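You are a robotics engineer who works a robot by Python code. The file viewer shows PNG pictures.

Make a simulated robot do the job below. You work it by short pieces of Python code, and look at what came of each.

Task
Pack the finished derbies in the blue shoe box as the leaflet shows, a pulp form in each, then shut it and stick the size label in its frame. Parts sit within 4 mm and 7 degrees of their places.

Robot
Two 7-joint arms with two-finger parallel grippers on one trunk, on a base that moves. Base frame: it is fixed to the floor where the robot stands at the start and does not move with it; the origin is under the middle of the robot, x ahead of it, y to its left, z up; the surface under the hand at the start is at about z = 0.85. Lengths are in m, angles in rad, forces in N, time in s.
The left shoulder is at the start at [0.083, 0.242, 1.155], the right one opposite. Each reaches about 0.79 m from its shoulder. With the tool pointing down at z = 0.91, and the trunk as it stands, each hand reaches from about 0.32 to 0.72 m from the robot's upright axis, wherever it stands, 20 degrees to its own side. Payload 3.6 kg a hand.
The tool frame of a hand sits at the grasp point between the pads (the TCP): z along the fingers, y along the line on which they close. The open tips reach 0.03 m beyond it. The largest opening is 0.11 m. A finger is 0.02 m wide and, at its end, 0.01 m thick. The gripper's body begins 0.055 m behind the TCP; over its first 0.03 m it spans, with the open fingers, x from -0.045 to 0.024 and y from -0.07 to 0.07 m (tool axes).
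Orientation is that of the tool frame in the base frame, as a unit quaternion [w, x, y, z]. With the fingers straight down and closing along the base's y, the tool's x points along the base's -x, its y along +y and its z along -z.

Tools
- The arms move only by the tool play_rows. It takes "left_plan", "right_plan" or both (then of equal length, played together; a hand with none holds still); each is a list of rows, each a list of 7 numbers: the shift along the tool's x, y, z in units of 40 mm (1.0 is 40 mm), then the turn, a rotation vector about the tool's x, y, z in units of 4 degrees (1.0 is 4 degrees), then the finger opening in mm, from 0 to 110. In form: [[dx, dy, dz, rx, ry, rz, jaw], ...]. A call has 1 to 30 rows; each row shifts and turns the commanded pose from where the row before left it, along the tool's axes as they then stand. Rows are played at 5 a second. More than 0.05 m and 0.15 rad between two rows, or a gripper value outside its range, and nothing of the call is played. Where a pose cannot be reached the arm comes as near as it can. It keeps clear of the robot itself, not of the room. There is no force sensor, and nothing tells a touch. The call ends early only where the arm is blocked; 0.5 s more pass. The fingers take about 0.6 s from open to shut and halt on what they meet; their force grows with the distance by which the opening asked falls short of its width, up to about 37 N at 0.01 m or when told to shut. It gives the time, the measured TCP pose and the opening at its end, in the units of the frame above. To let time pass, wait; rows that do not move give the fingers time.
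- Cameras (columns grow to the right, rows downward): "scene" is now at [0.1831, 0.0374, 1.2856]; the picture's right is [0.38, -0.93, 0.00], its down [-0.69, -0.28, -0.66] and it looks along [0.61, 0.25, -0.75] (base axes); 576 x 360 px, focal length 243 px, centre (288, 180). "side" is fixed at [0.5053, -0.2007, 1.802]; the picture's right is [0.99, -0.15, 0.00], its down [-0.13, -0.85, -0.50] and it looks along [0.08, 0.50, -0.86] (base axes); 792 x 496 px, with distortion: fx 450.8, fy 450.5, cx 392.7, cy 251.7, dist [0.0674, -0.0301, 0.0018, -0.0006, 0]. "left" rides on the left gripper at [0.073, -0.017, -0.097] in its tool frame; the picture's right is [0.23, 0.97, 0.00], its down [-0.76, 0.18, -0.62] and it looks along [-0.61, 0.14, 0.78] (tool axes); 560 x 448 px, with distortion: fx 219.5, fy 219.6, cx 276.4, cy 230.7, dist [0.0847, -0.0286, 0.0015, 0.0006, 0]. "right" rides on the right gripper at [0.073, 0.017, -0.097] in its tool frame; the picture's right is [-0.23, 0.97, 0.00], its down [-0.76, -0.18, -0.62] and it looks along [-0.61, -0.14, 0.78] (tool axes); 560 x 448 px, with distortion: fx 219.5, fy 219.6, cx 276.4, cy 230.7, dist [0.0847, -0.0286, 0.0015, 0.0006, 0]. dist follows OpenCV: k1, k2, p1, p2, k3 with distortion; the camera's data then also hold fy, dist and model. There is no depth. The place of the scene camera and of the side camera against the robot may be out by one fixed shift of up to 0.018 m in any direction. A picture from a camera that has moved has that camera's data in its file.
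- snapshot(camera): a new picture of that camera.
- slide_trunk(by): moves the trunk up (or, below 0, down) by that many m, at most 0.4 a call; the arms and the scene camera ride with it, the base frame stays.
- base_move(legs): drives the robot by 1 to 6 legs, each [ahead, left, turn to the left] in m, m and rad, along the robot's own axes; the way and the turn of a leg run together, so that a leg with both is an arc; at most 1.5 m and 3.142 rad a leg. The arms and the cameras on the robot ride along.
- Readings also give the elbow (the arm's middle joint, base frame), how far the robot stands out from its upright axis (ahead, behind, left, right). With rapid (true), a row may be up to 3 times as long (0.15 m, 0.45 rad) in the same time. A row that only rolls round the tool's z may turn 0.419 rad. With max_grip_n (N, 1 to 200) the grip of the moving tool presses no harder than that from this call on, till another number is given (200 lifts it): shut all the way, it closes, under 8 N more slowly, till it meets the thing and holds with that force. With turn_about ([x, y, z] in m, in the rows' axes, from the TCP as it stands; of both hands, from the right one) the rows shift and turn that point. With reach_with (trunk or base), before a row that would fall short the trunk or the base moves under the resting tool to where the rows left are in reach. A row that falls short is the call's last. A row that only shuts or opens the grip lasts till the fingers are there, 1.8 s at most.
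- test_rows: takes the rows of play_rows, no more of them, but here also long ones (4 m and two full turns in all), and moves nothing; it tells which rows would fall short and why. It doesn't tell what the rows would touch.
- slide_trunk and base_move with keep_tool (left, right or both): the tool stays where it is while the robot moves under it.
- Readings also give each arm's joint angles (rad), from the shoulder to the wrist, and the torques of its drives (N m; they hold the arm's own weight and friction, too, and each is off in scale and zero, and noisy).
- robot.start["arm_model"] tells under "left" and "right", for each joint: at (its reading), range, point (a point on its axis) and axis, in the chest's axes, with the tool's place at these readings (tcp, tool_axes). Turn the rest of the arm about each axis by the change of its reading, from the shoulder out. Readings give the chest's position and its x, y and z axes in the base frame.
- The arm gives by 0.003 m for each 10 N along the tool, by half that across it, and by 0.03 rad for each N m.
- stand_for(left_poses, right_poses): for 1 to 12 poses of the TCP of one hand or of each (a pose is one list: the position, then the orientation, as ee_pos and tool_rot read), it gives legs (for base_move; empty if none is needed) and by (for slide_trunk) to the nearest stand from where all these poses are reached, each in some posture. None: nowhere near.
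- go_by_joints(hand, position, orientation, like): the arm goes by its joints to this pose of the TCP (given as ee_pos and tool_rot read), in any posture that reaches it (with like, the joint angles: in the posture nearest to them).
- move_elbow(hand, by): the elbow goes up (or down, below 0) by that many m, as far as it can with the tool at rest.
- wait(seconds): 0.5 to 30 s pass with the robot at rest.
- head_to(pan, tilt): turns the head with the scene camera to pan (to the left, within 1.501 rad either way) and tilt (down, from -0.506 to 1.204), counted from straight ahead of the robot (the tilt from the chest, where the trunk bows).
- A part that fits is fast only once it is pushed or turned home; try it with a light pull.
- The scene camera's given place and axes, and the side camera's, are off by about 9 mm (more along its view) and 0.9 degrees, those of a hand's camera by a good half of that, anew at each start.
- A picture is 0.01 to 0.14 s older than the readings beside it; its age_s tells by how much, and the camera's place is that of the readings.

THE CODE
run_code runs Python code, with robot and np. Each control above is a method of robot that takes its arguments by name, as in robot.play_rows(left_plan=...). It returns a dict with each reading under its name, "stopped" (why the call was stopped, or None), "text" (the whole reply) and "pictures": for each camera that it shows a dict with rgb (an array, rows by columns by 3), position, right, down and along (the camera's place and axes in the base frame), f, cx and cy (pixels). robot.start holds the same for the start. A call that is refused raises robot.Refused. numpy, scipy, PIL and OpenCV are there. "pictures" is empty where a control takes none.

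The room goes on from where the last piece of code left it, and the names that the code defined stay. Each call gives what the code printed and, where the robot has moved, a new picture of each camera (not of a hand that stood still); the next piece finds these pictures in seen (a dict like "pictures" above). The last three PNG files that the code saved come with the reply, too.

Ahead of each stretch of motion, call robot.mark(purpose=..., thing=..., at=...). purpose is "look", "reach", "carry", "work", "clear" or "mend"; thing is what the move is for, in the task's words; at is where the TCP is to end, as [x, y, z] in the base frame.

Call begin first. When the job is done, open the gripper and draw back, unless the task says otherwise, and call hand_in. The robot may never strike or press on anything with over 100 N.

Request:
begin()

```text
The code runs in /workdir/runs/start0.
t: 0.0
left_ee_pos: [0.3653, 0.3794, 1.0871]
left_tool_rot: [-0.001, 0.0, 1.0, 0.0]
left_opening: 0.11
left_joint angles: [1.592, 1.403, -0.96, 2.147, 2.861, -2.581, 1.834]
left_joint torques: [8.68, 2.74, 5.48, -0.57, -0.04, -0.05, -0.03]
left_elbow: [0.1597, 0.5443, 1.1621]
right_ee_pos: [0.3465, 0.0355, 1.126]
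right_tool_rot: [0.0, -0.001, 1.0, 0.001]
right_opening: 0.11
right_joint angles: [2.398, 0.126, -1.67, 1.815, 2.721, -1.707, 2.128]
right_joint torques: [9.87, 3.53, 7.34, -5.1, -0.15, -0.11, -0.03]
right_elbow: [0.3323, -0.2523, 1.3423]
trunk travel left (down, up): [-0.271, 0.492]
robot x, y, heading: [-0.0019, 0.0005, -0.002]
stands out: [0.42, 0.27, 0.615, 0.31]
chest position: [0.0632, 0.0009, 1.1584]
chest axes: [[0.9846, 0.0, -0.175], [0.0, 1.0, -0.0002], [0.175, 0.0002, 0.9846]]
head pan, tilt: [0.386, 0.846]
at 0 s; pictures: scene, right, left, side
```

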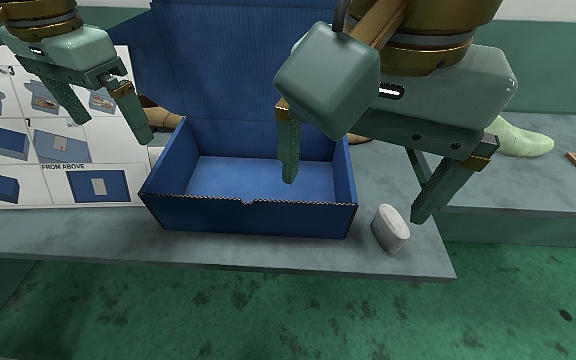

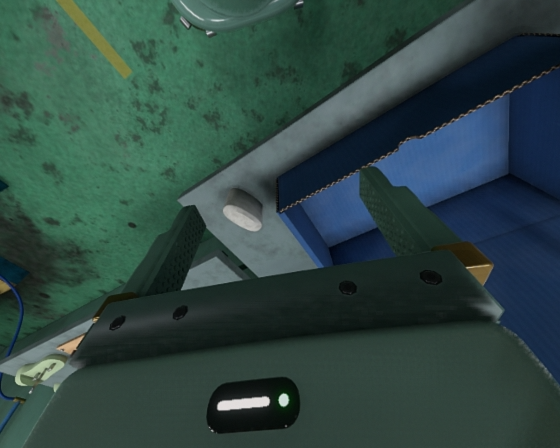

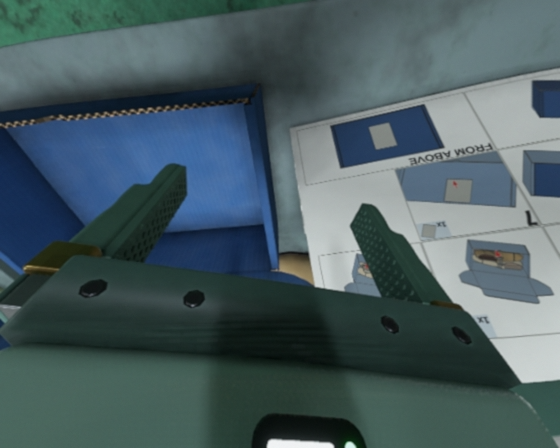

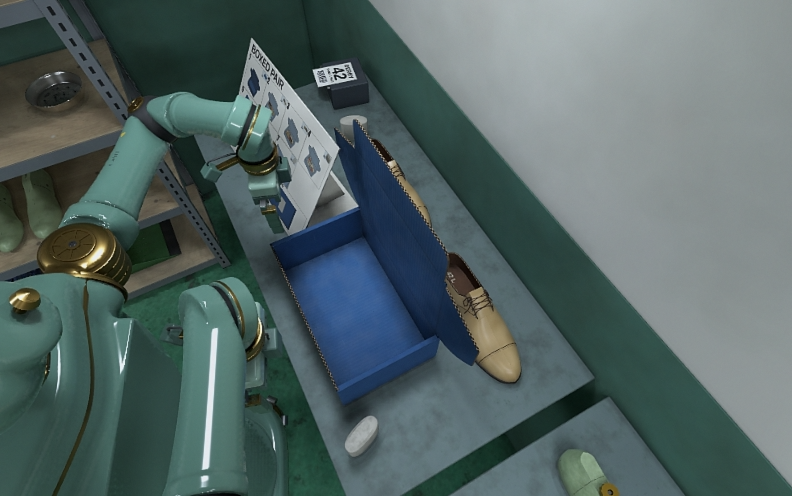

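```python
import numpy as np, cv2, os
from PIL import Image
print(robot.start.keys())
for k,v in robot.start['pictures'].items():
    print(k,{a:(b if a!='rgb' else b.shape) for a,b in v.items()})
print(robot.start['arm_model'])
def save(p,name,scale=2,crop=None):
    im=p['rgb'] if isinstance(p,dict) else p
    if crop: im=im[crop[1]:crop[3],crop[0]:crop[2]]
    im=cv2.resize(im,None,fx=scale,fy=scale,interpolation=cv2.INTER_CUBIC)
    Image.fromarray(im).save(name)
S=robot.start['pictures']
save(S['side'],'side.png',4,(200,20,600,480))
save(S['scene'],'scene.png',3)
save(S['left'],'left.png',3)
```

```text
dict_keys(['stopped', 'text', 't', 'left_ee_pos', 'left_tool_rot', 'left_opening', 'left_joint angles', 'left_joint torques', 'left_elbow', 'right_ee_pos', 'right_tool_rot', 'right_opening', 'right_joint angles', 'right_joint torques', 'right_elbow', 'trunk travel left (down, up)', 'robot x, y, heading', 'stands out', 'chest position', 'chest axes', 'head pan, tilt', 'pictures', 'arm_model'])
scene {'position': array([0.1831, 0.0374, 1.2856]), 'right': array([ 0.376 , -0.9266,  0.    ]), 'down': array([-0.6946, -0.2819, -0.6618]), 'along': array([ 0.6133,  0.2488, -0.7497]), 'f': 243.1, 'cx': 288.0, 'cy': 180.0, 'age_s': 0.026, 'rgb': (360, 576, 3)}
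right {'position': array([0.2733, 0.0542, 1.2227]), 'right': array([ 2.276e-01,  9.738e-01, -1.000e-04]), 'down': array([ 0.7615, -0.1779,  0.6232]), 'along': array([ 0.6069, -0.1419, -0.782 ]), 'f': 219.5, 'cx': 276.4, 'cy': 230.7, 'fy': 219.6, 'dist': array([ 0.0847, -0.0286,  0.0015,  0.0006,  0.    ]), 'model': 'radial', 'age_s': 0.046, 'rgb': (448, 560, 3)}
left {'position': array([0.2938, 0.3633, 1.1831]), 'right': array([-0.2282,  0.9736, -0.0017]), 'down': array([0.7608, 0.1795, 0.6236]), 'along': array([ 0.6074,  0.141 , -0.7817]), 'f': 219.5, 'cx': 276.4, 'cy': 230.7, 'fy': 219.6, 'dist': array([ 0.0847, -0.0286,  0.0015,  0.0006,  0.    ]), 'model': 'radial', 'age_s': 0.029, 'rgb': (448, 560, 3)}
side {'position': array([ 0.5053, -0.2007,  1.802 ]), 'right': array([ 0.9882, -0.1531,  0.    ]), 'down': array([-0.1324, -0.8548, -0.5017]), 'along': array([ 0.0768,  0.4958, -0.865 ]), 'f': 450.8, 'cx': 392.7, 'cy': 251.7, 'fy': 450.5, 'dist': array([ 0.0674, -0.0301,  0.0018, -0.0006,  0.    ]), 'model': 'radial', 'age_s': 0.059, 'rgb': (496, 792, 3)}
{'left': {'at': [1.59104, 1.40324, -0.95976, 2.14728, 2.8599, -2.58187, 1.83452], 'range': [[-1.15192, 2.96706], [-0.40143, 2.56563], [-2.56563, 2.56563], [0.03491, 2.51327], [-2.86234, 2.86234], [-2.86234, 2.86234], [-3.00197, 3.00197]], 'point': [[0.0194, 0.1734, 0.0002], [0.0194, 0.2415, 0.0002], [0.035, 0.3338, 0.0006], [0.0946, 0.5451, 0.0186], [0.1644, 0.507, 0.0735], [0.2772, 0.3793, 0.17], [0.2868, 0.3793, 0.1159]], 'axis': [[0.0, -1.0, -0.0002], [-0.0208, -0.0002, 0.9998], [-0.1667, -0.986, -0.0037], [0.5826, -0.0955, -0.8072], [-0.5761, 0.652, -0.4929], [-0.9107, 0.2246, 0.3467], [-0.1745, -0.0006, 0.9847]], 'slides': [False, False, False, False, False, False, False], 'tcp': [0.3104, 0.3794, -0.0171], 'tool_axes':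 [[-0.9847, -0.001, -0.1745], [-0.001, 1.0, 0.0004], [0.1745, 0.0006, -0.9847]]}, 'right': {'at': [2.39773, 0.12584, -1.66958, 1.81514, 2.72062, -1.70676, 2.12825], 'range': [[-1.15192, 2.96706], [-0.40143, 2.56563], [-2.56563, 2.56563], [0.03491, 2.51327], [-2.86234, 2.86234], [-2.86234, 2.86234], [-3.00197, 3.00197]], 'point': [[0.0194, -0.1739, 0.0002], [0.0194, -0.2419, 0.0001], [0.0823, -0.2537, 0.0685], [0.2335, -0.2523, 0.2287], [0.2527, -0.1578, 0.2356], [0.2507, 0.0357, 0.2058], [0.2604, 0.0357, 0.1516]], 'axis': [[0.0, -1.0, -0.0002], [0.7362, 0.0002, -0.6768], [0.6715, -0.1255, 0.7303], [-0.7242, 0.0978, 0.6826], [-0.01, 0.9883, -0.1522], [0.8113, 0.4585, -0.3628], [0.1761, 0.0005, -0.9844]], 'slides': [False, False, False, False, False, False, False], 'tcp': [0.2842, 0.0358, 0.0187], 'tool_axes': [[-0.9844, -0.0002, -0.1761], [-0.0003, 1.0, 0.0005], [0.1761, 0.0005, -0.9844]]}}
at 0 s; pictures: side.png, scene.png, left.png
```

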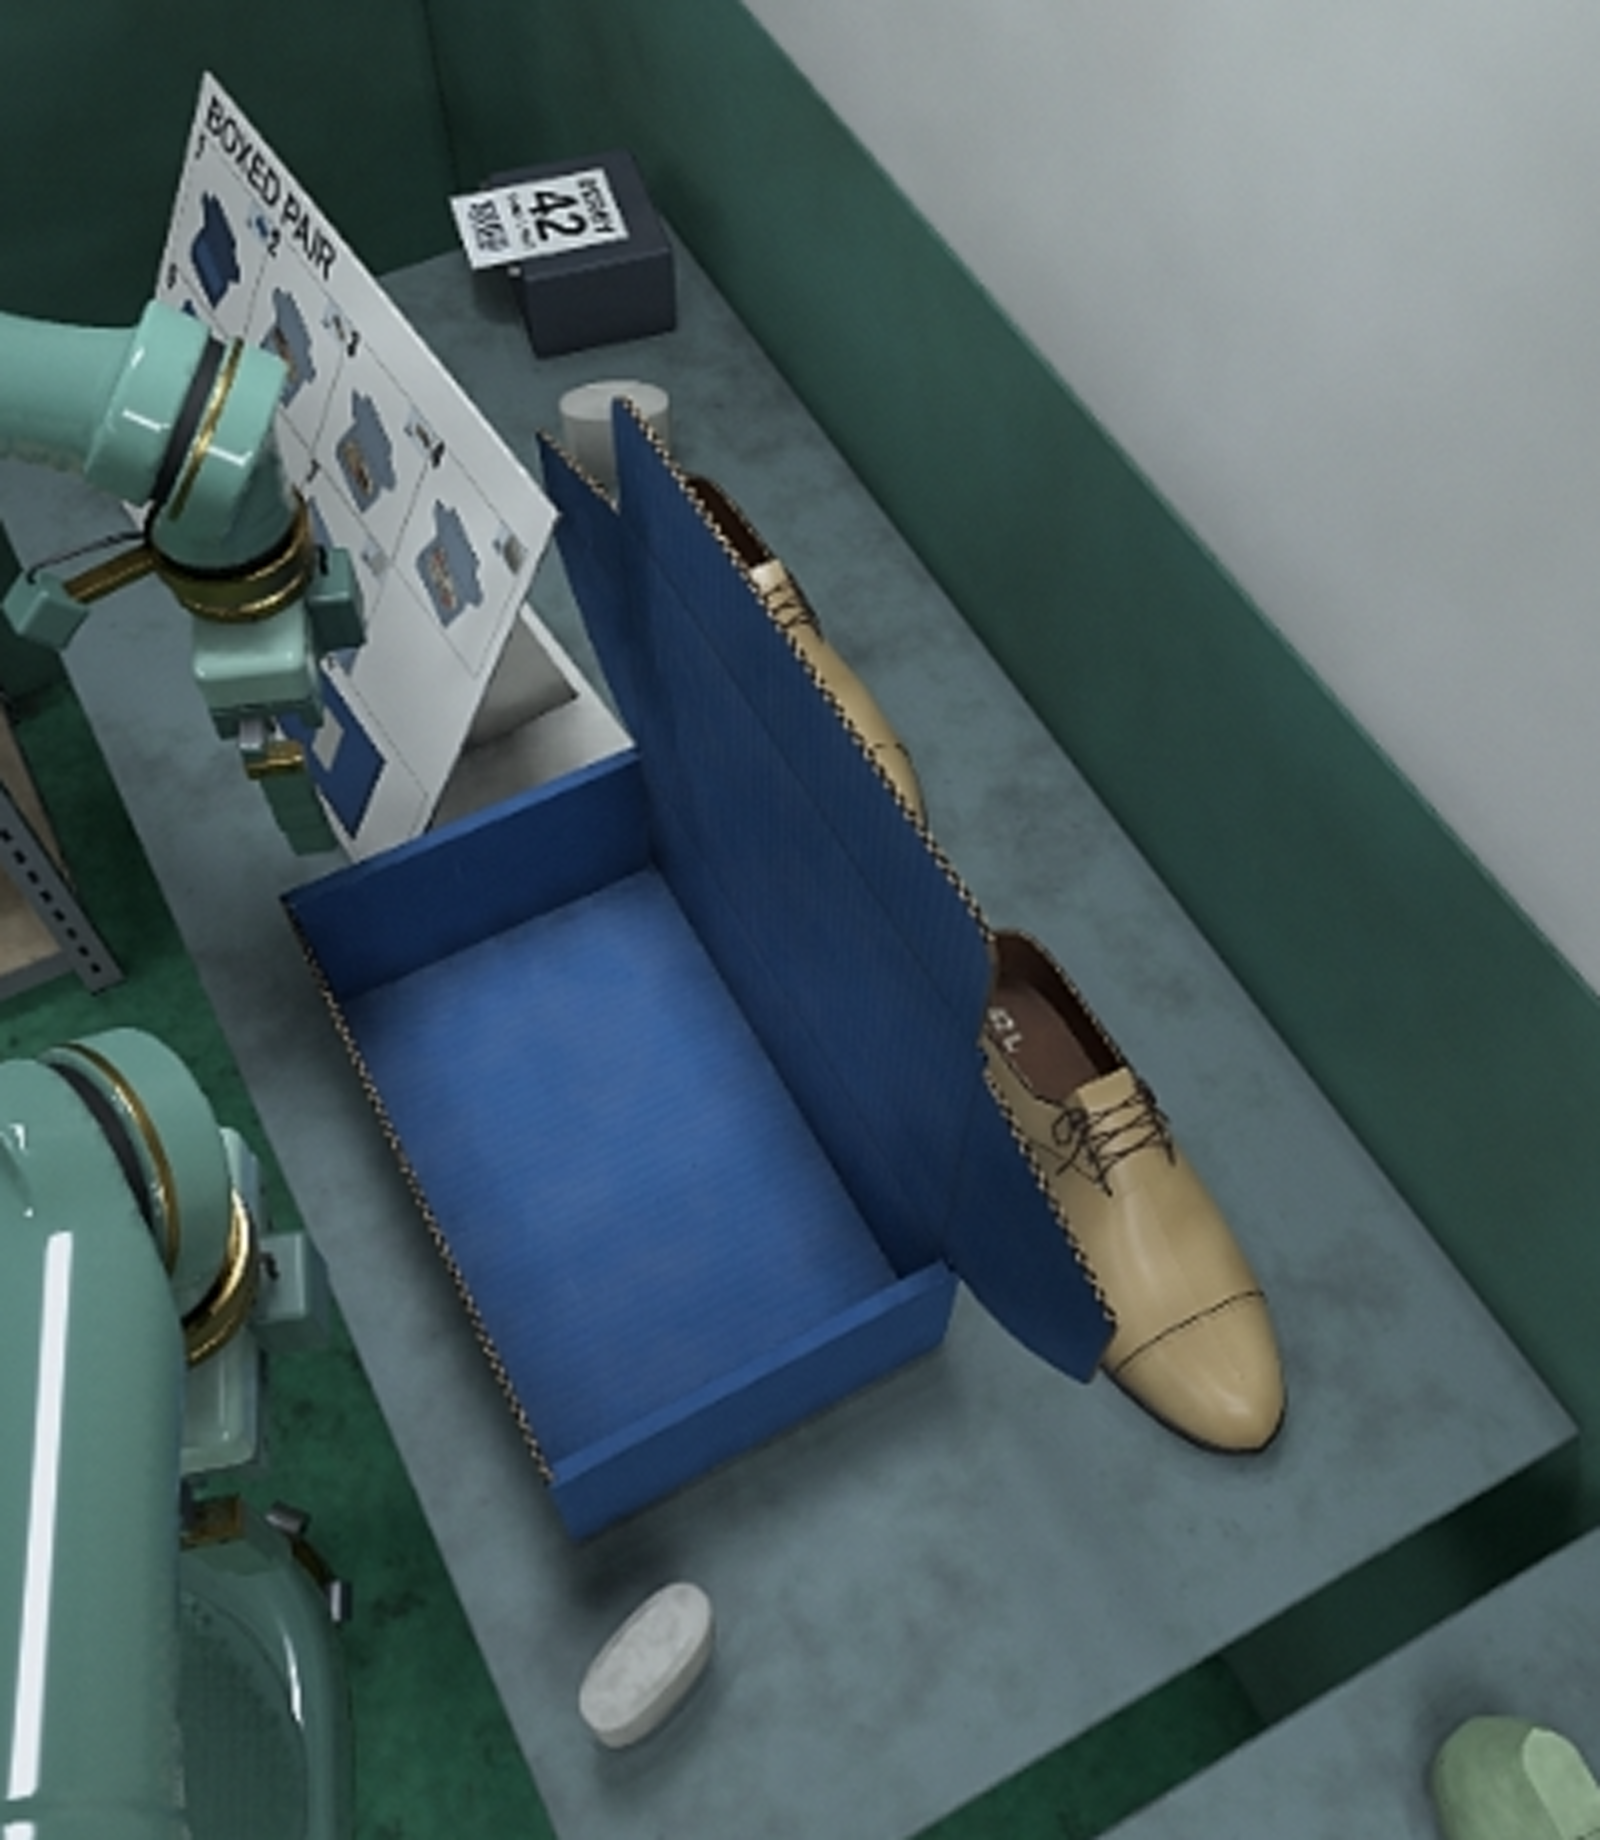

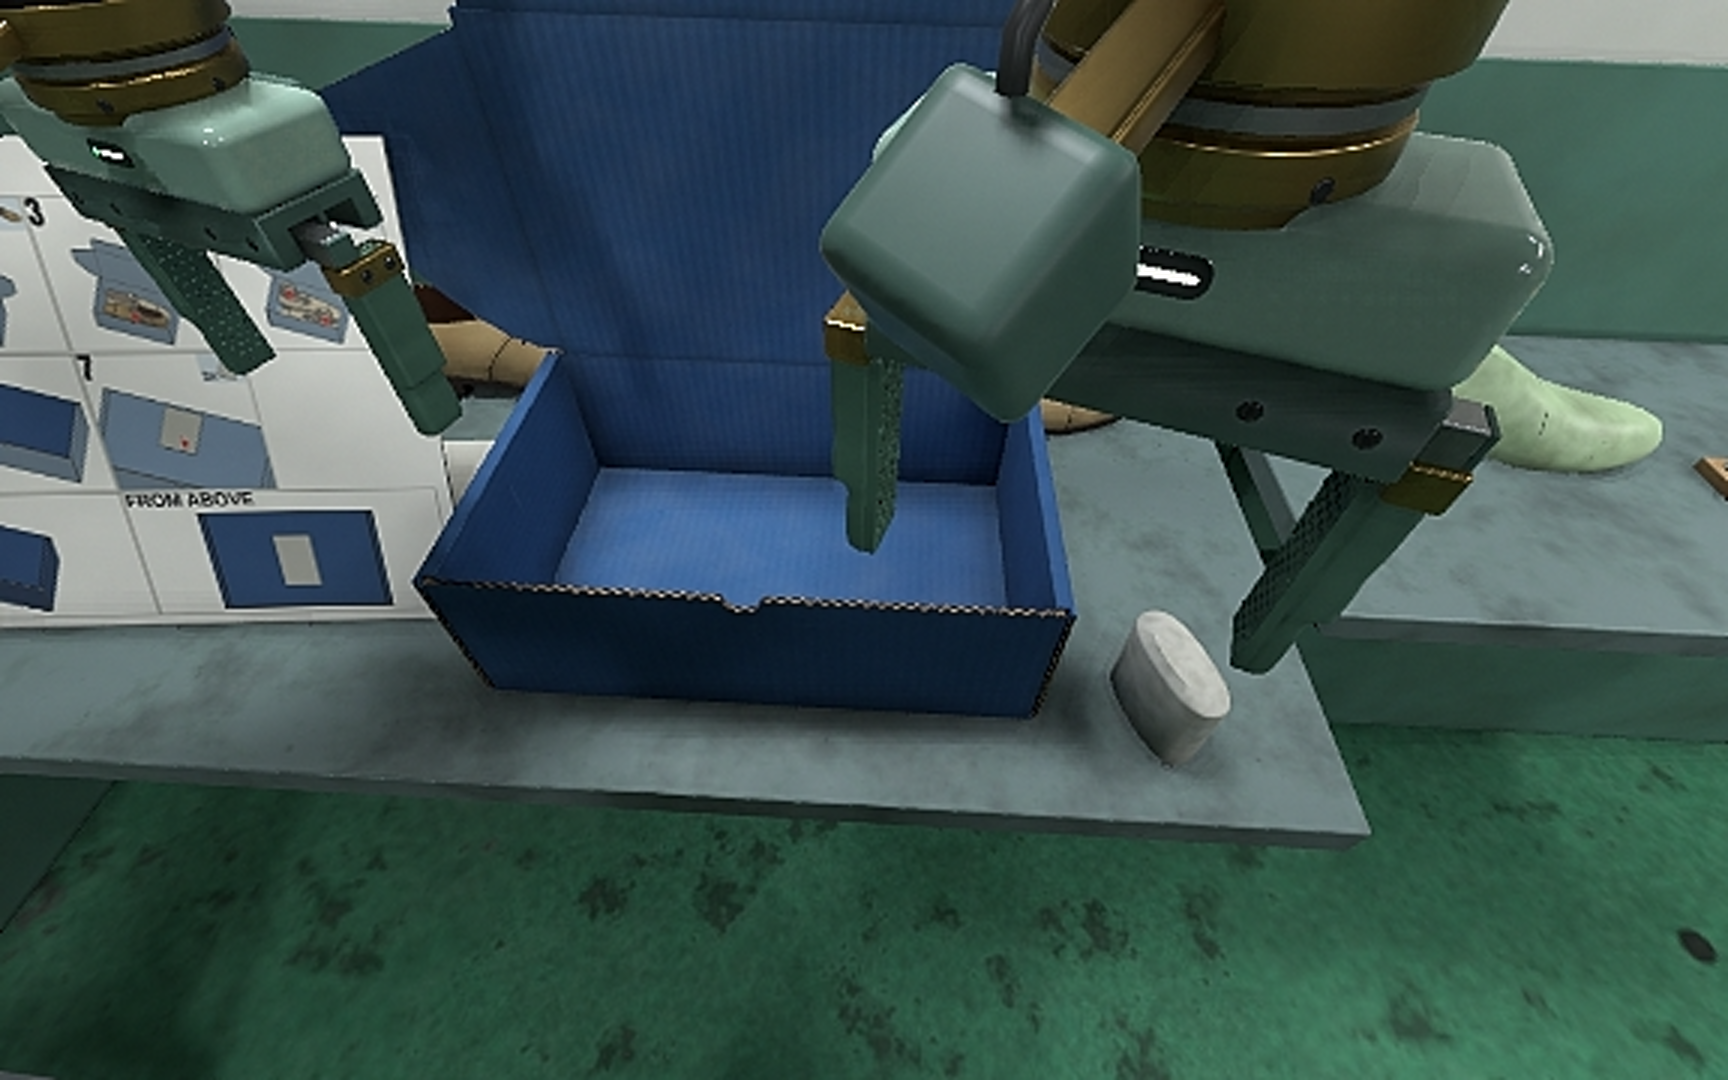

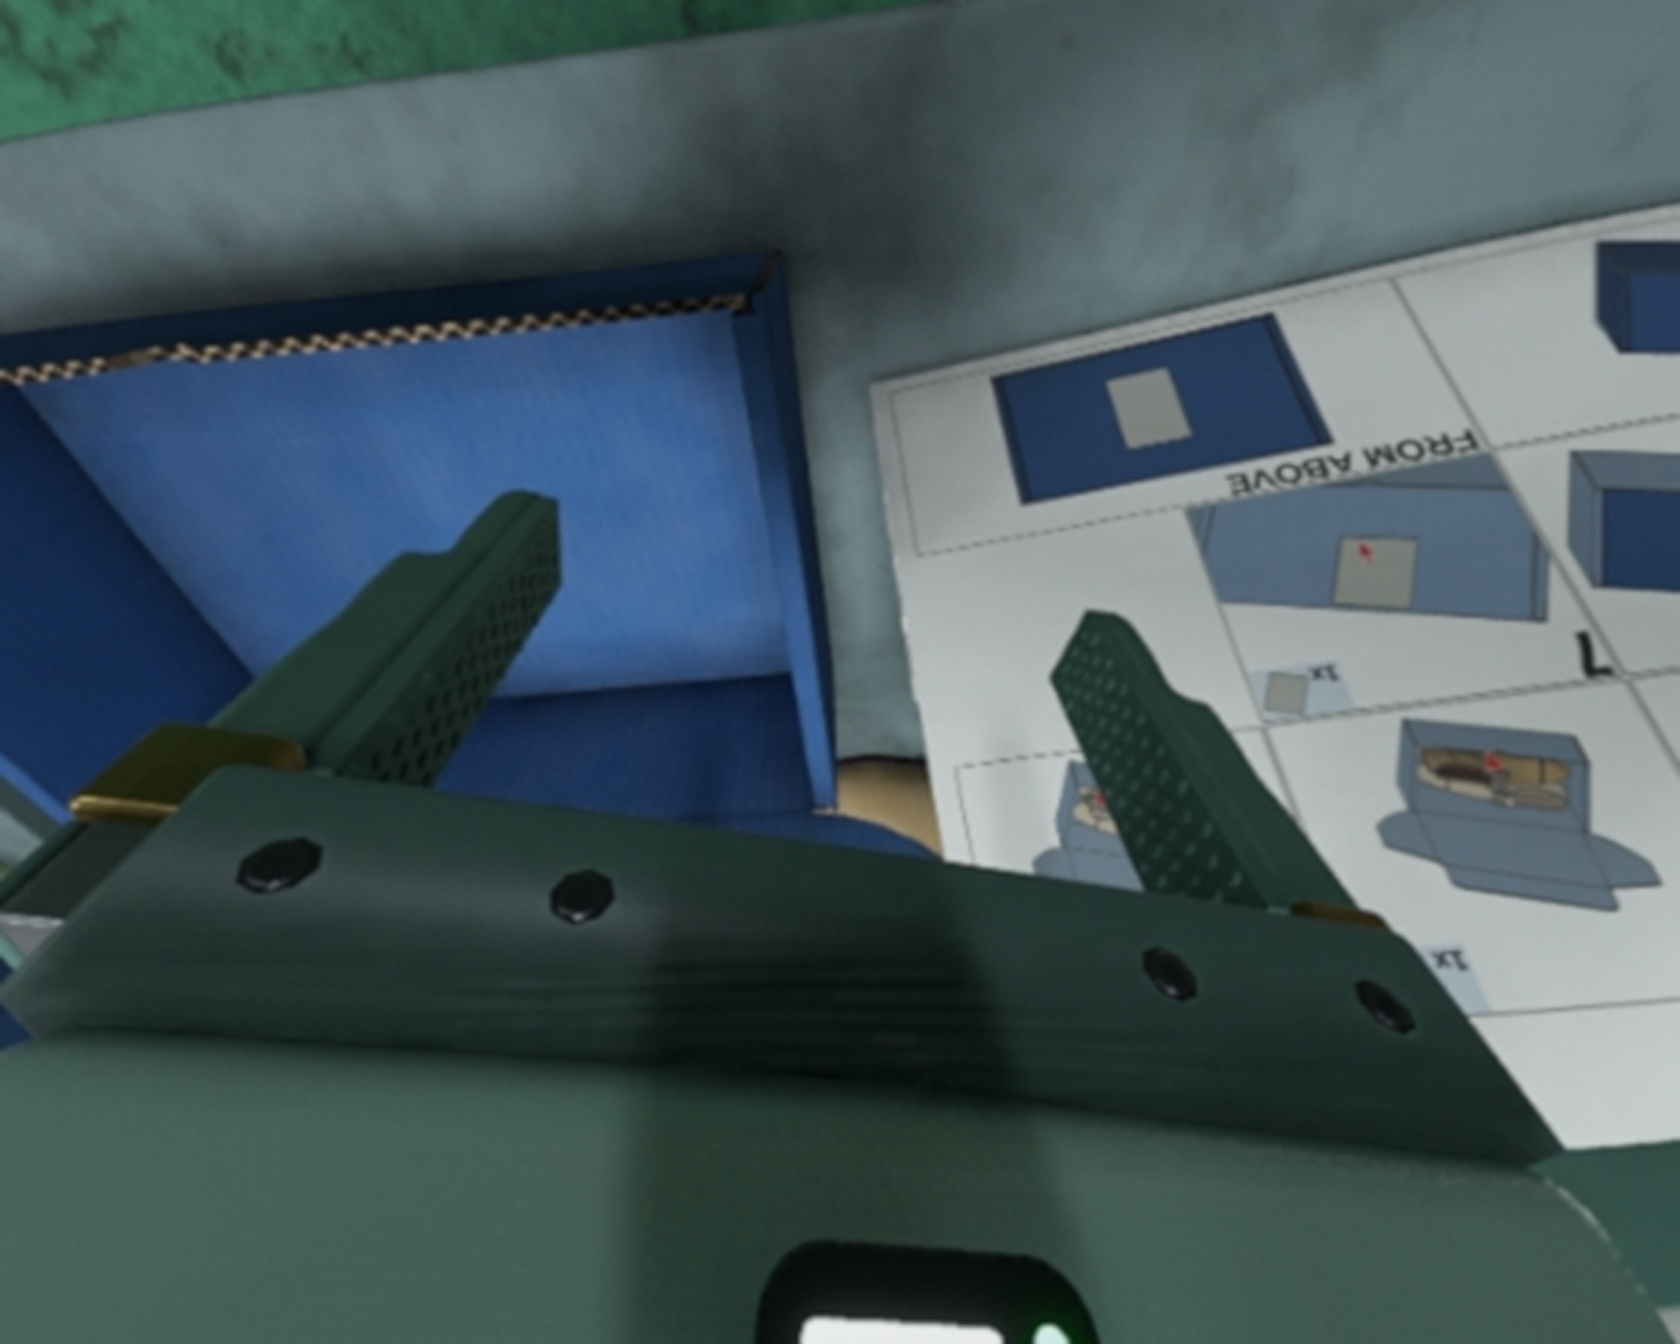

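```python
from scipy.spatial.transform import Rotation as Rot
def ray(p,u,v):
    fx=p['f'];fy=p.get('fy',fx)
    if 'dist' in p:
        K=np.array([[fx,0,p['cx']],[0,fy,p['cy']],[0,0,1.]])
        x,y=cv2.undistortPointsIter(np.array([[[u,v]]],float),K,np.array(p['dist'],float),None,None,(3,100,1e-9))[0,0]
    else: x,y=(u-p['cx'])/fx,(v-p['cy'])/fy
    d=np.array(p['along'])+x*np.array(p['right'])+y*np.array(p['down'])
    return np.array(p['position']),d/np.linalg.norm(d)
def onz(p,u,v,z):
    o,d=ray(p,u,v); return o+d*(z-o[2])/d[2]
def proj(p,X):
    X=np.atleast_2d(X)-p['position']
    x=X@p['right'];y=X@p['down'];z=X@p['along']
    x=x/z;y=y/z
    if 'dist' in p:
        k1,k2,p1,p2,k3=p['dist'];r2=x*x+y*y;rad=1+k1*r2+k2*r2*r2+k3*r2**3
        x,y=x*rad+2*p1*x*y+p2*(r2+2*x*x),y*rad+p1*(r2+2*y*y)+2*p2*x*y
    return np.c_[x*p['f']+p['cx'],y*p.get('fy',p['f'])+p['cy']]
def tri(obs):
    A=np.zeros((3,3));b=np.zeros(3);rs=[]
    for p,u,v in obs:
        o,d=ray(p,u,v);M=np.eye(3)-np.outer(d,d);A+=M;b+=M@o;rs.append((o,M))
    X=np.linalg.solve(A,b)
    return X,[round(float(np.linalg.norm(M@(X-o))),4) for o,M in rs]
np.set_printoptions(precision=4,suppress=True,linewidth=160)
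sd=S['side'];sc=S['scene']
def s4(u,v): return (sd,200+u/4-0.375,20+v/4-0.375)
def c3(u,v,p=None): return (p or sc,u/3-1/3,v/3-1/3)
print('box FL top',tri([s4(285,897),c3(415,580),c3(757,300,S['left'])]))
print('box FR top',tri([s4(553,1483),c3(1075,615)]))
print('box FR bot',tri([s4(577,1542),c3(1035,718)]))
print('box BL top',tri([s4(635,750),c3(555,350)]))
print('box BL floor',tri([s4(652,866),c3(599,466)]))
print('form top',tri([s4(647,1652),c3(1183,662)]))
print('leaf TR',tri([s4(557,513),c3(385,135)]))
print('leaf TL',onz(*s4(207,70),1.13))
robot.mark(purpose='look',thing='leaflet',at=[0.365,0.379,1.087])
r=robot.head_to(pan=1.0,tilt=0.55)
save(r['pictures']['scene'],'scene.png',3)
```

```text
box FL top (array([0.3235, 0.3481, 0.9707]), [0.011, 0.0098, 0.0057])
box FR top (array([0.4387, 0.0139, 0.9616]), [0.0055, 0.0055])
box FR bot (array([0.4392, 0.0138, 0.8423]), [0.0069, 0.0069])
box BL top (array([0.5173, 0.4049, 0.9807]), [0.0081, 0.0081])
box BL floor (array([0.5195, 0.4034, 0.8652]), [0.0108, 0.0108])
form top (array([ 0.4709, -0.0556,  0.9084]), [0.0051, 0.0051])
leaf TR (array([0.4926, 0.4466, 1.1267]), [0.0064, 0.0064])
leaf TL [0.3286 0.8065 1.13  ]
Traceback (most recent call last):
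  File "code2", line 40, in <module>
    save(r['pictures']['scene'],'scene.png',3)
         ~~~~~~~~~~~~~^^^^^^^^^
KeyError: 'scene'
at 1 s; pictures: scene, side
```

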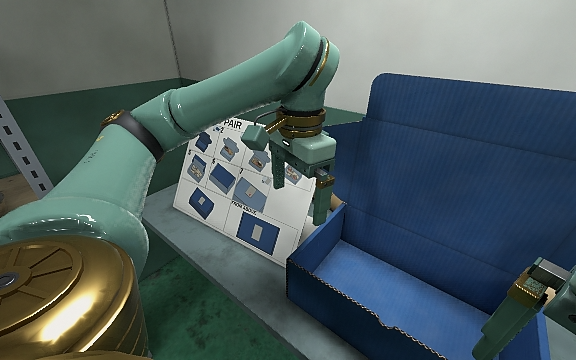

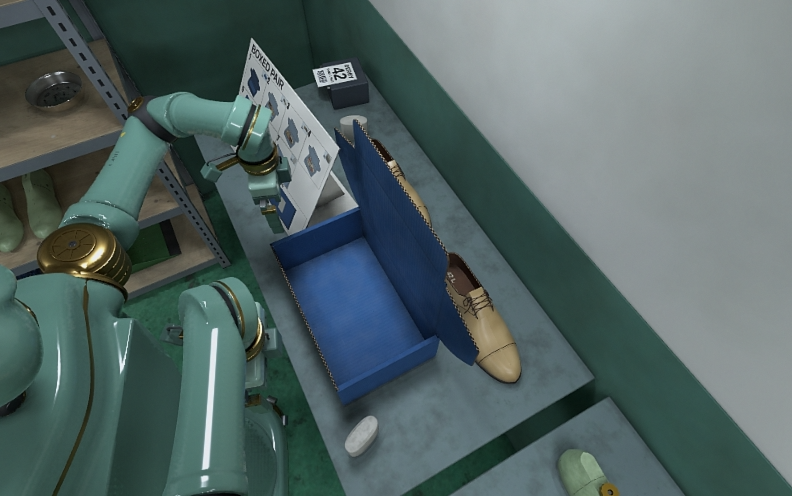

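```python
sc2=seen['scene']
print({a:b for a,b in sc2.items() if a!='rgb'})
def avg(cam,n=6):
    ps=[robot.snapshot(camera=cam)['pictures'][cam] for i in range(n)]
    p=dict(ps[-1]);p['rgb']=np.mean([q['rgb'].astype(float) for q in ps],0).round().astype(np.uint8);return p
sc2=avg('scene')
save(sc2,'a.png',9,(165,110,335,275))
lf=avg('left');lf0=lf
save(lf['rgb'][60:400,280:560][::-1,::-1].copy(),'b.png',5)
sd=avg('side')
save(sd,'c.png',9,(220,30,380,240))
```

```text
{'position': array([0.1543, 0.0979, 1.3177]), 'right': array([ 0.8416, -0.5401, -0.0003]), 'down': array([-0.2828, -0.4402, -0.8522]), 'along': array([ 0.4601,  0.7173, -0.5232]), 'f': 243.1, 'cx': 288.0, 'cy': 180.0, 'age_s': 0.032}
at 1 s; pictures: a.png, b.png, c.png
```

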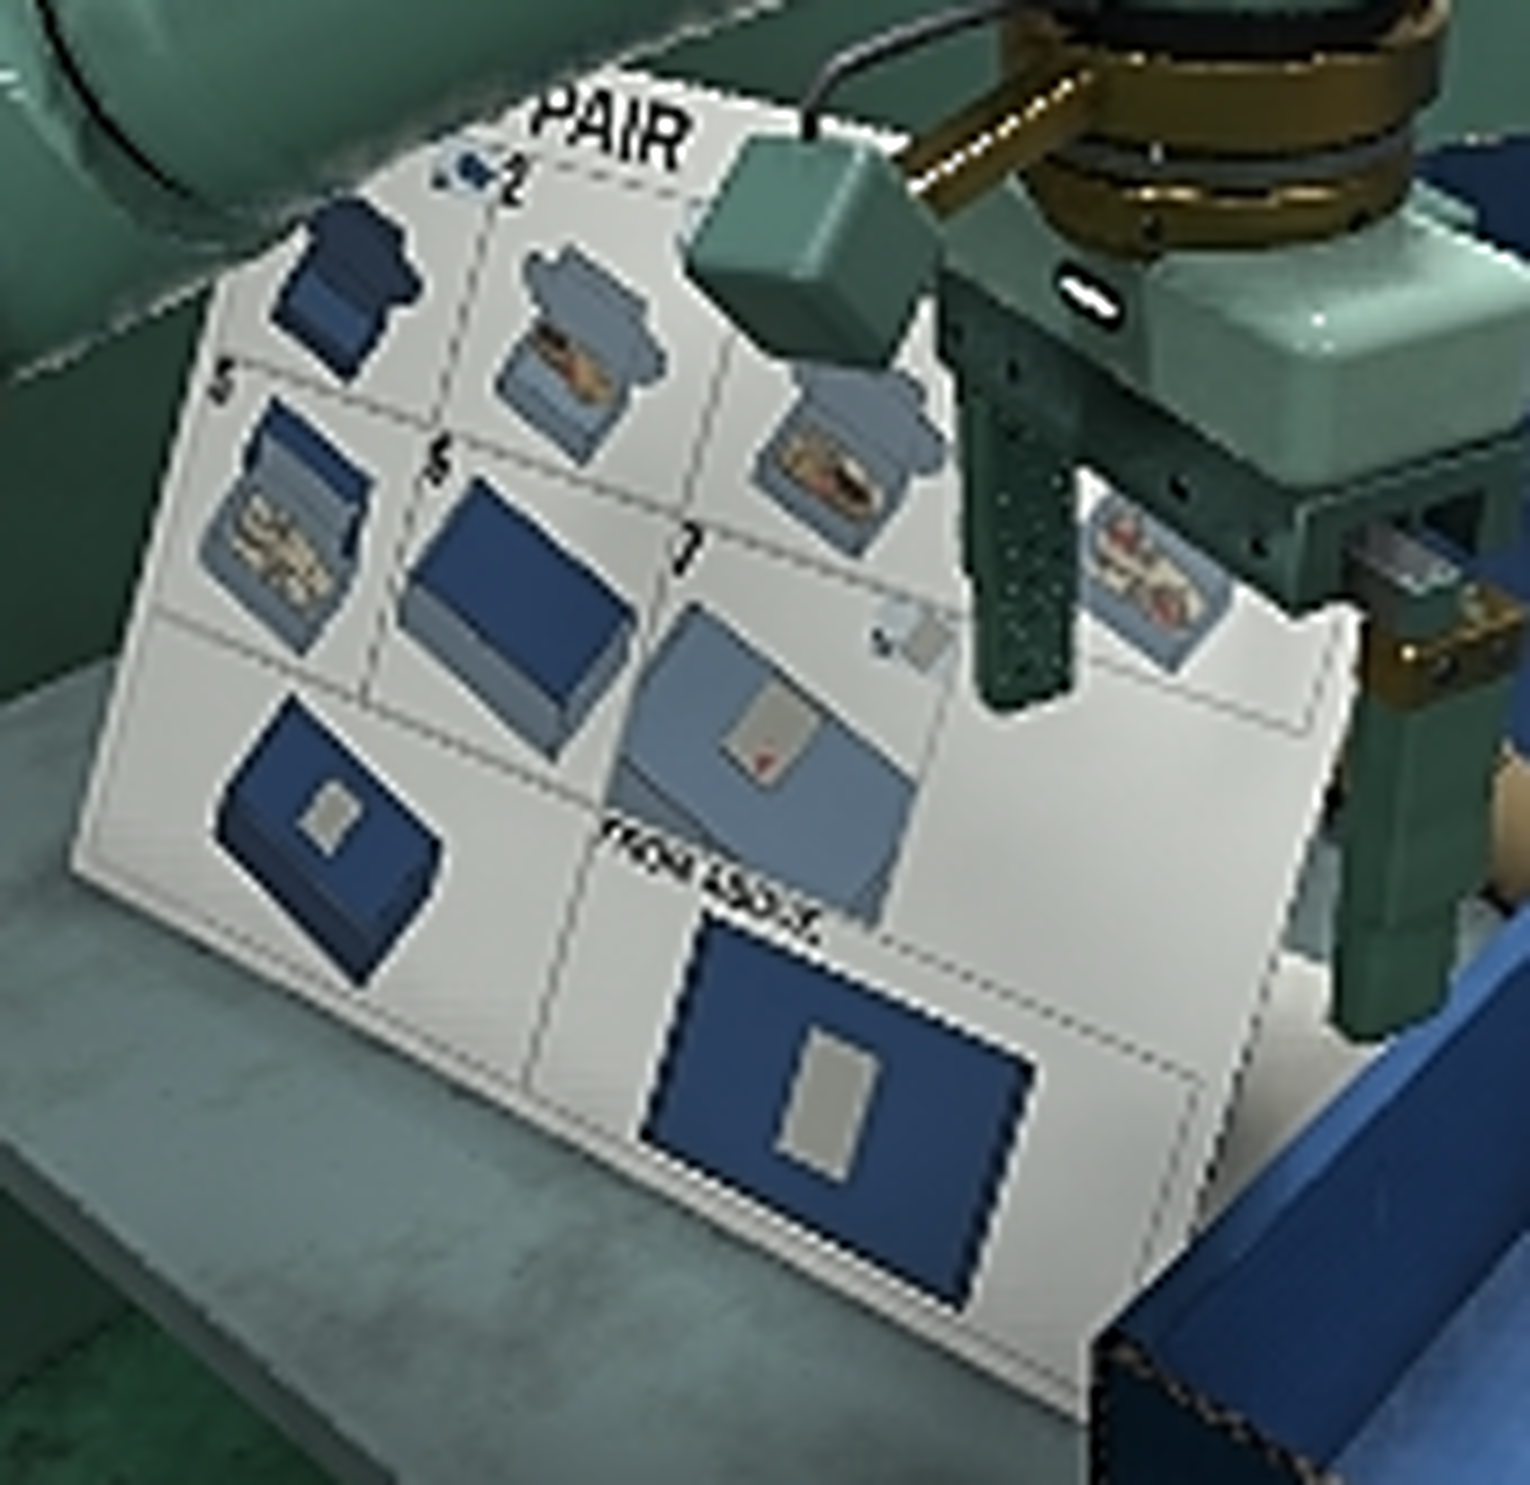

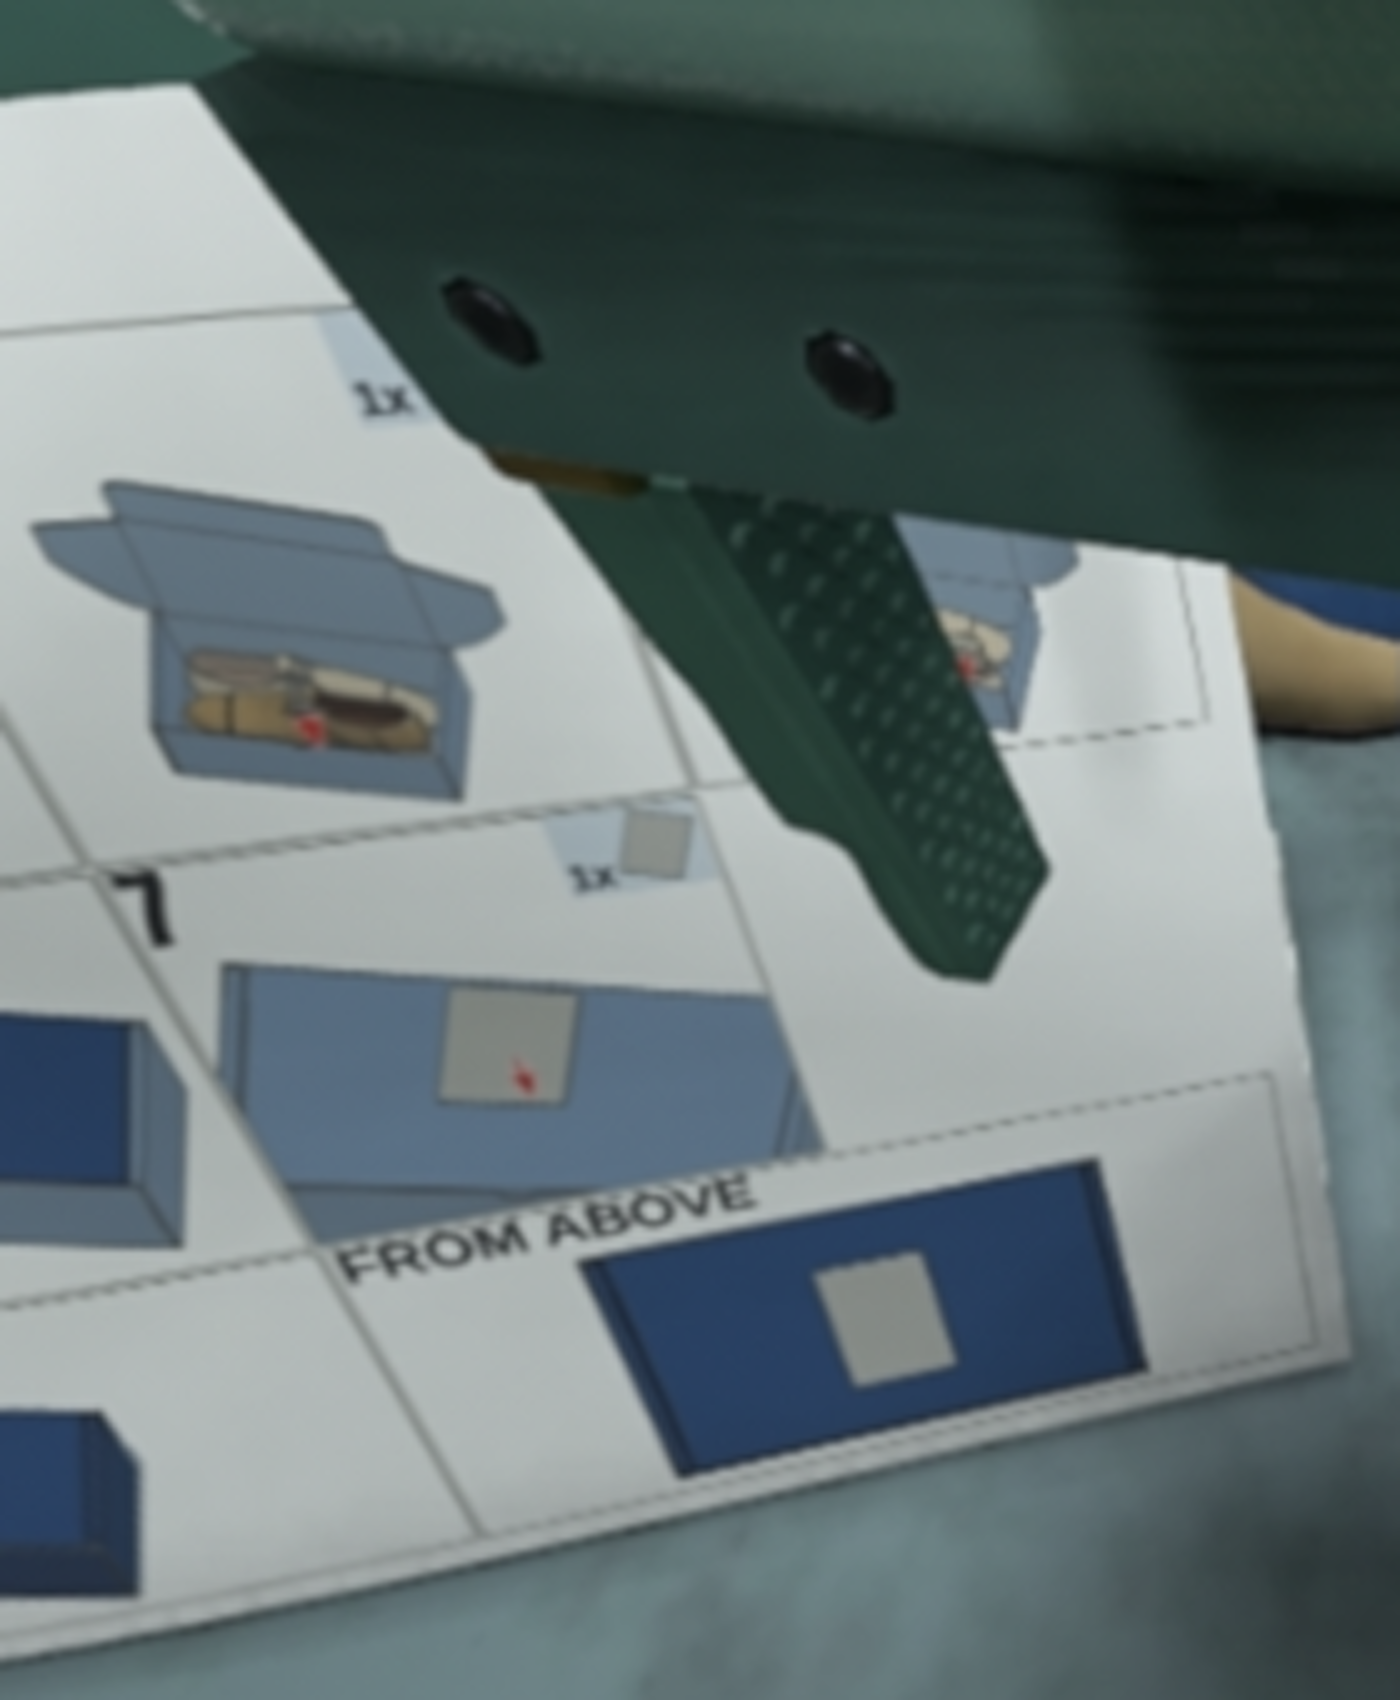

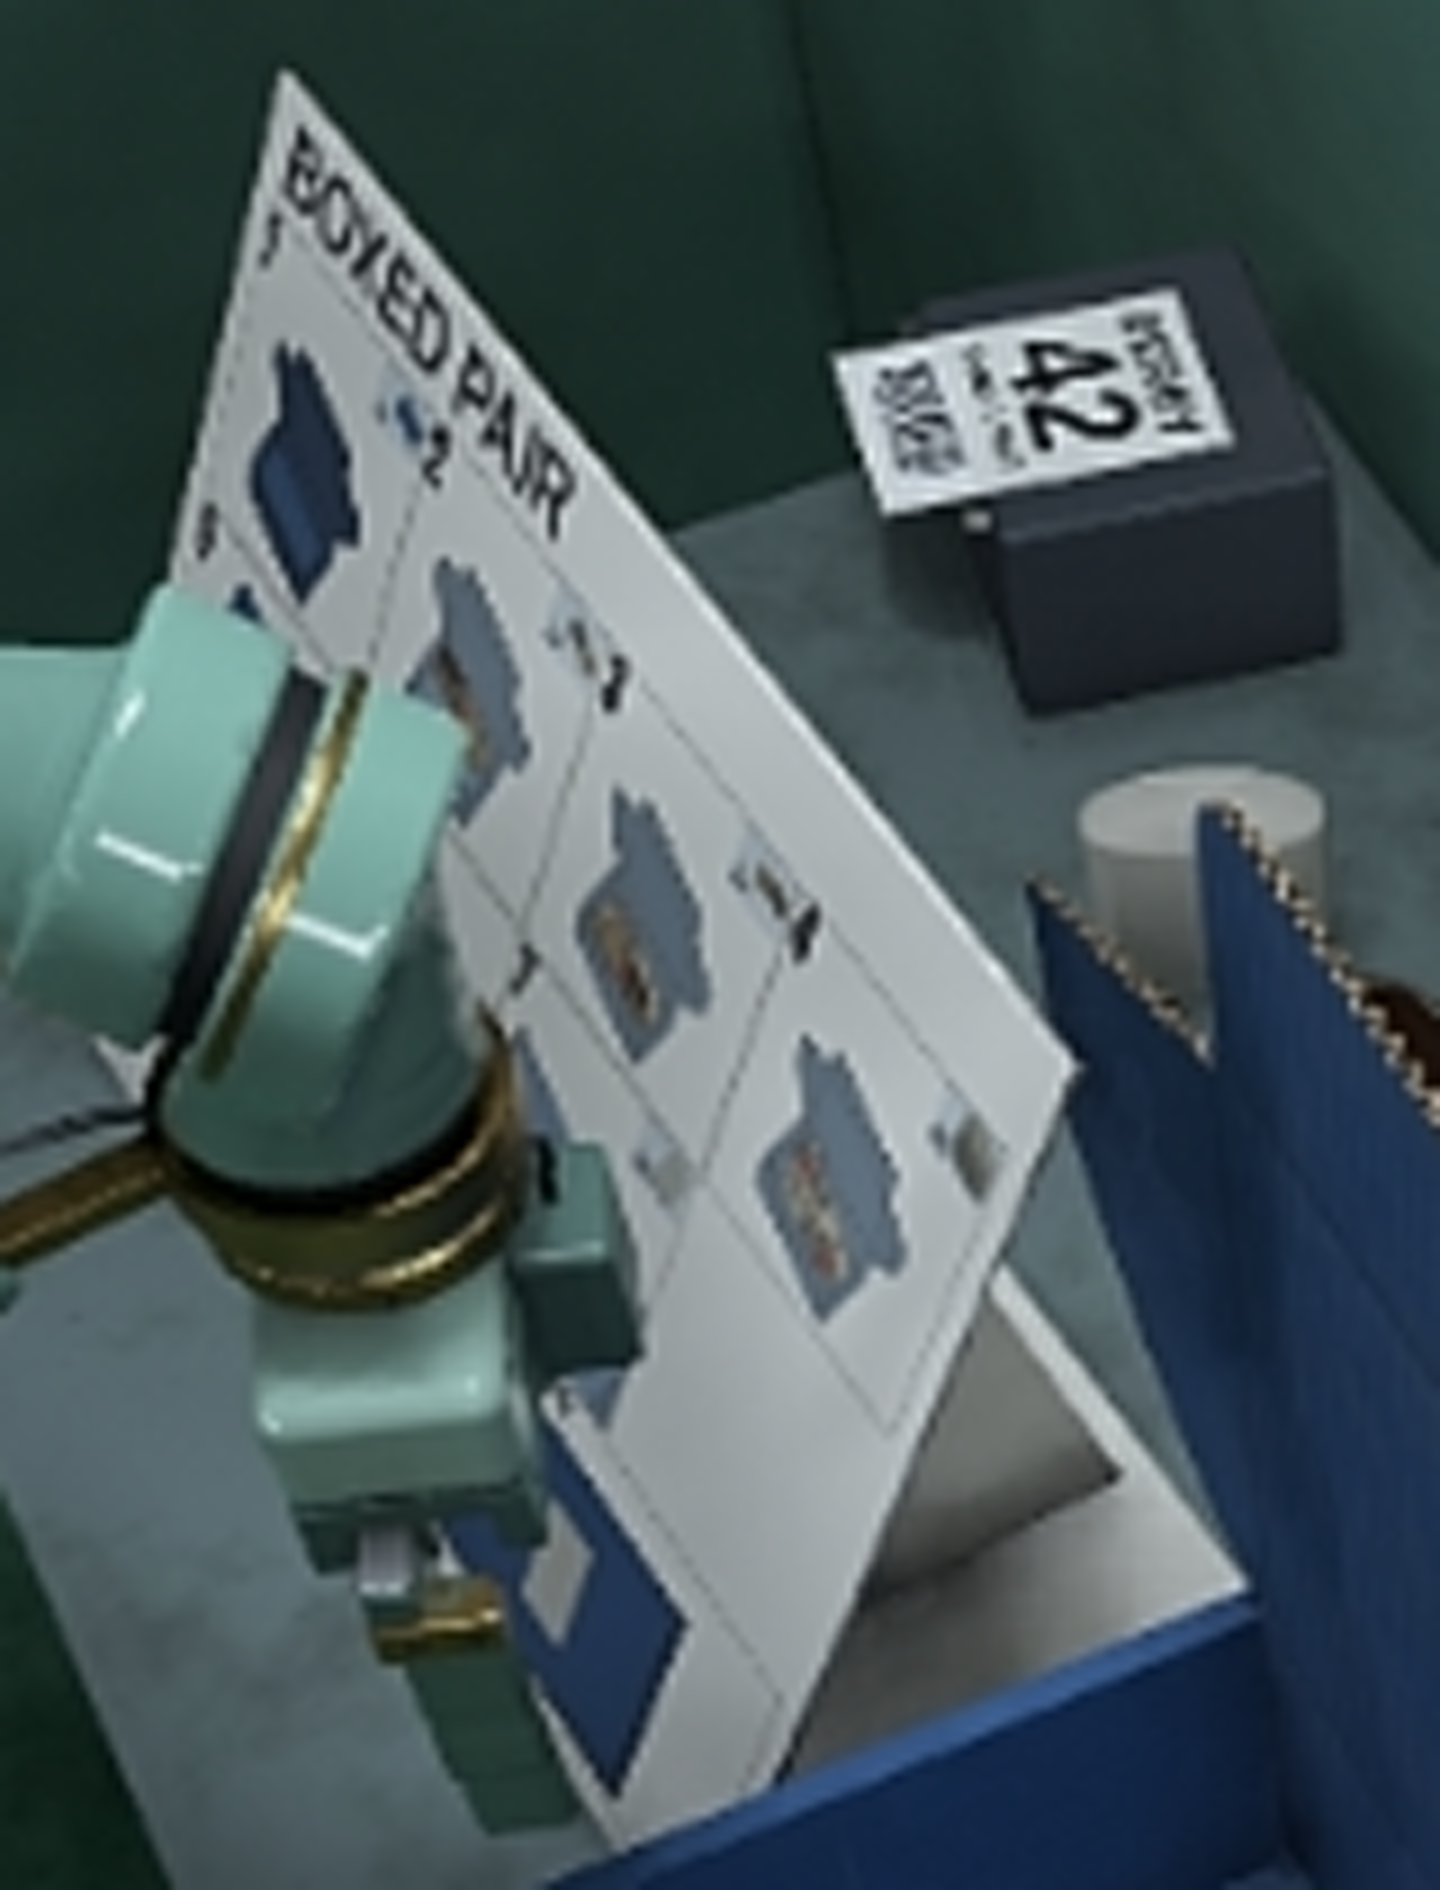

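```python
rt0=avg('right')
def grid(p,name,crop,scale,step=10,pts=None,lines=None,gamma=1.0):
    im=p['rgb'][crop[1]:crop[3],crop[0]:crop[2]]
    if gamma!=1: im=(255*(im/255.)**gamma).astype(np.uint8)
    im=cv2.resize(im,None,fx=scale,fy=scale,interpolation=cv2.INTER_CUBIC)
    T=lambda u,v:(int(round((u-crop[0]+.5)*scale-.5)),int(round((v-crop[1]+.5)*scale-.5)))
    if step:
        for u in range(-(-crop[0]//step)*step,crop[2],step):
            x=T(u,0)[0];cv2.line(im,(x,0),(x,8),(255,255,0),1);cv2.putText(im,str(u),(x-12,20),0,.4,(255,255,0),1)
        for v in range(-(-crop[1]//step)*step,crop[3],step):
            y=T(0,v)[1];cv2.line(im,(0,y),(8,y),(255,255,0),1);cv2.putText(im,str(v),(10,y+4),0,.4,(255,255,0),1)
    if pts is not None:
        for u,v in proj(p,np.array(pts)): cv2.circle(im,T(u,v),3,(255,0,0),-1)
    if lines is not None:
        for L in lines:
            L=np.array(L,float);P=np.concatenate([np.linspace(L[i],L[i+1],12) for i in range(len(L)-1)])
            ok=(P-p['position'])@p['along']>0.02
            q=proj(p,P)
            for i in range(len(q)-1):
                if ok[i] and ok[i+1] and np.abs(q[i:i+2]).max()<3000: cv2.line(im,T(*q[i]),T(*q[i+1]),(255,60,60),1,cv2.LINE_AA)
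    Image.fromarray(im).save(name)
def px(crop,scale,x,y): return (crop[0]+(x+.5)/scale-.5,crop[1]+(y+.5)/scale-.5)
print('leaf BR',onz(*c3(870,383,lf0),0.85))
print('leaf BL',onz(sc2,*px((165,110),9,72,868),0.85))
print('lid TL',tri([s4(620,397),(sc2,378,73)]))
print('wing L',tri([s4(541,432),c3(322,90)]))
grid(sc2,'a.png',(270,50,576,360),5,20,gamma=.7)
grid(rt0,'b.png',(160,0,560,300),4,20,gamma=.7)
grid(sd,'c.png',(260,100,540,470),5,20,gamma=.7)
```

```text
leaf BR [0.3688 0.3992 0.85  ]
leaf BL [0.1773 0.8036 0.85  ]
lid TL (array([0.5281, 0.3889, 1.2524]), [0.0059, 0.0059])
wing L (array([0.491 , 0.4802, 1.1466]), [0.0046, 0.0046])
at 1 s; pictures: a.png, b.png, c.png
```

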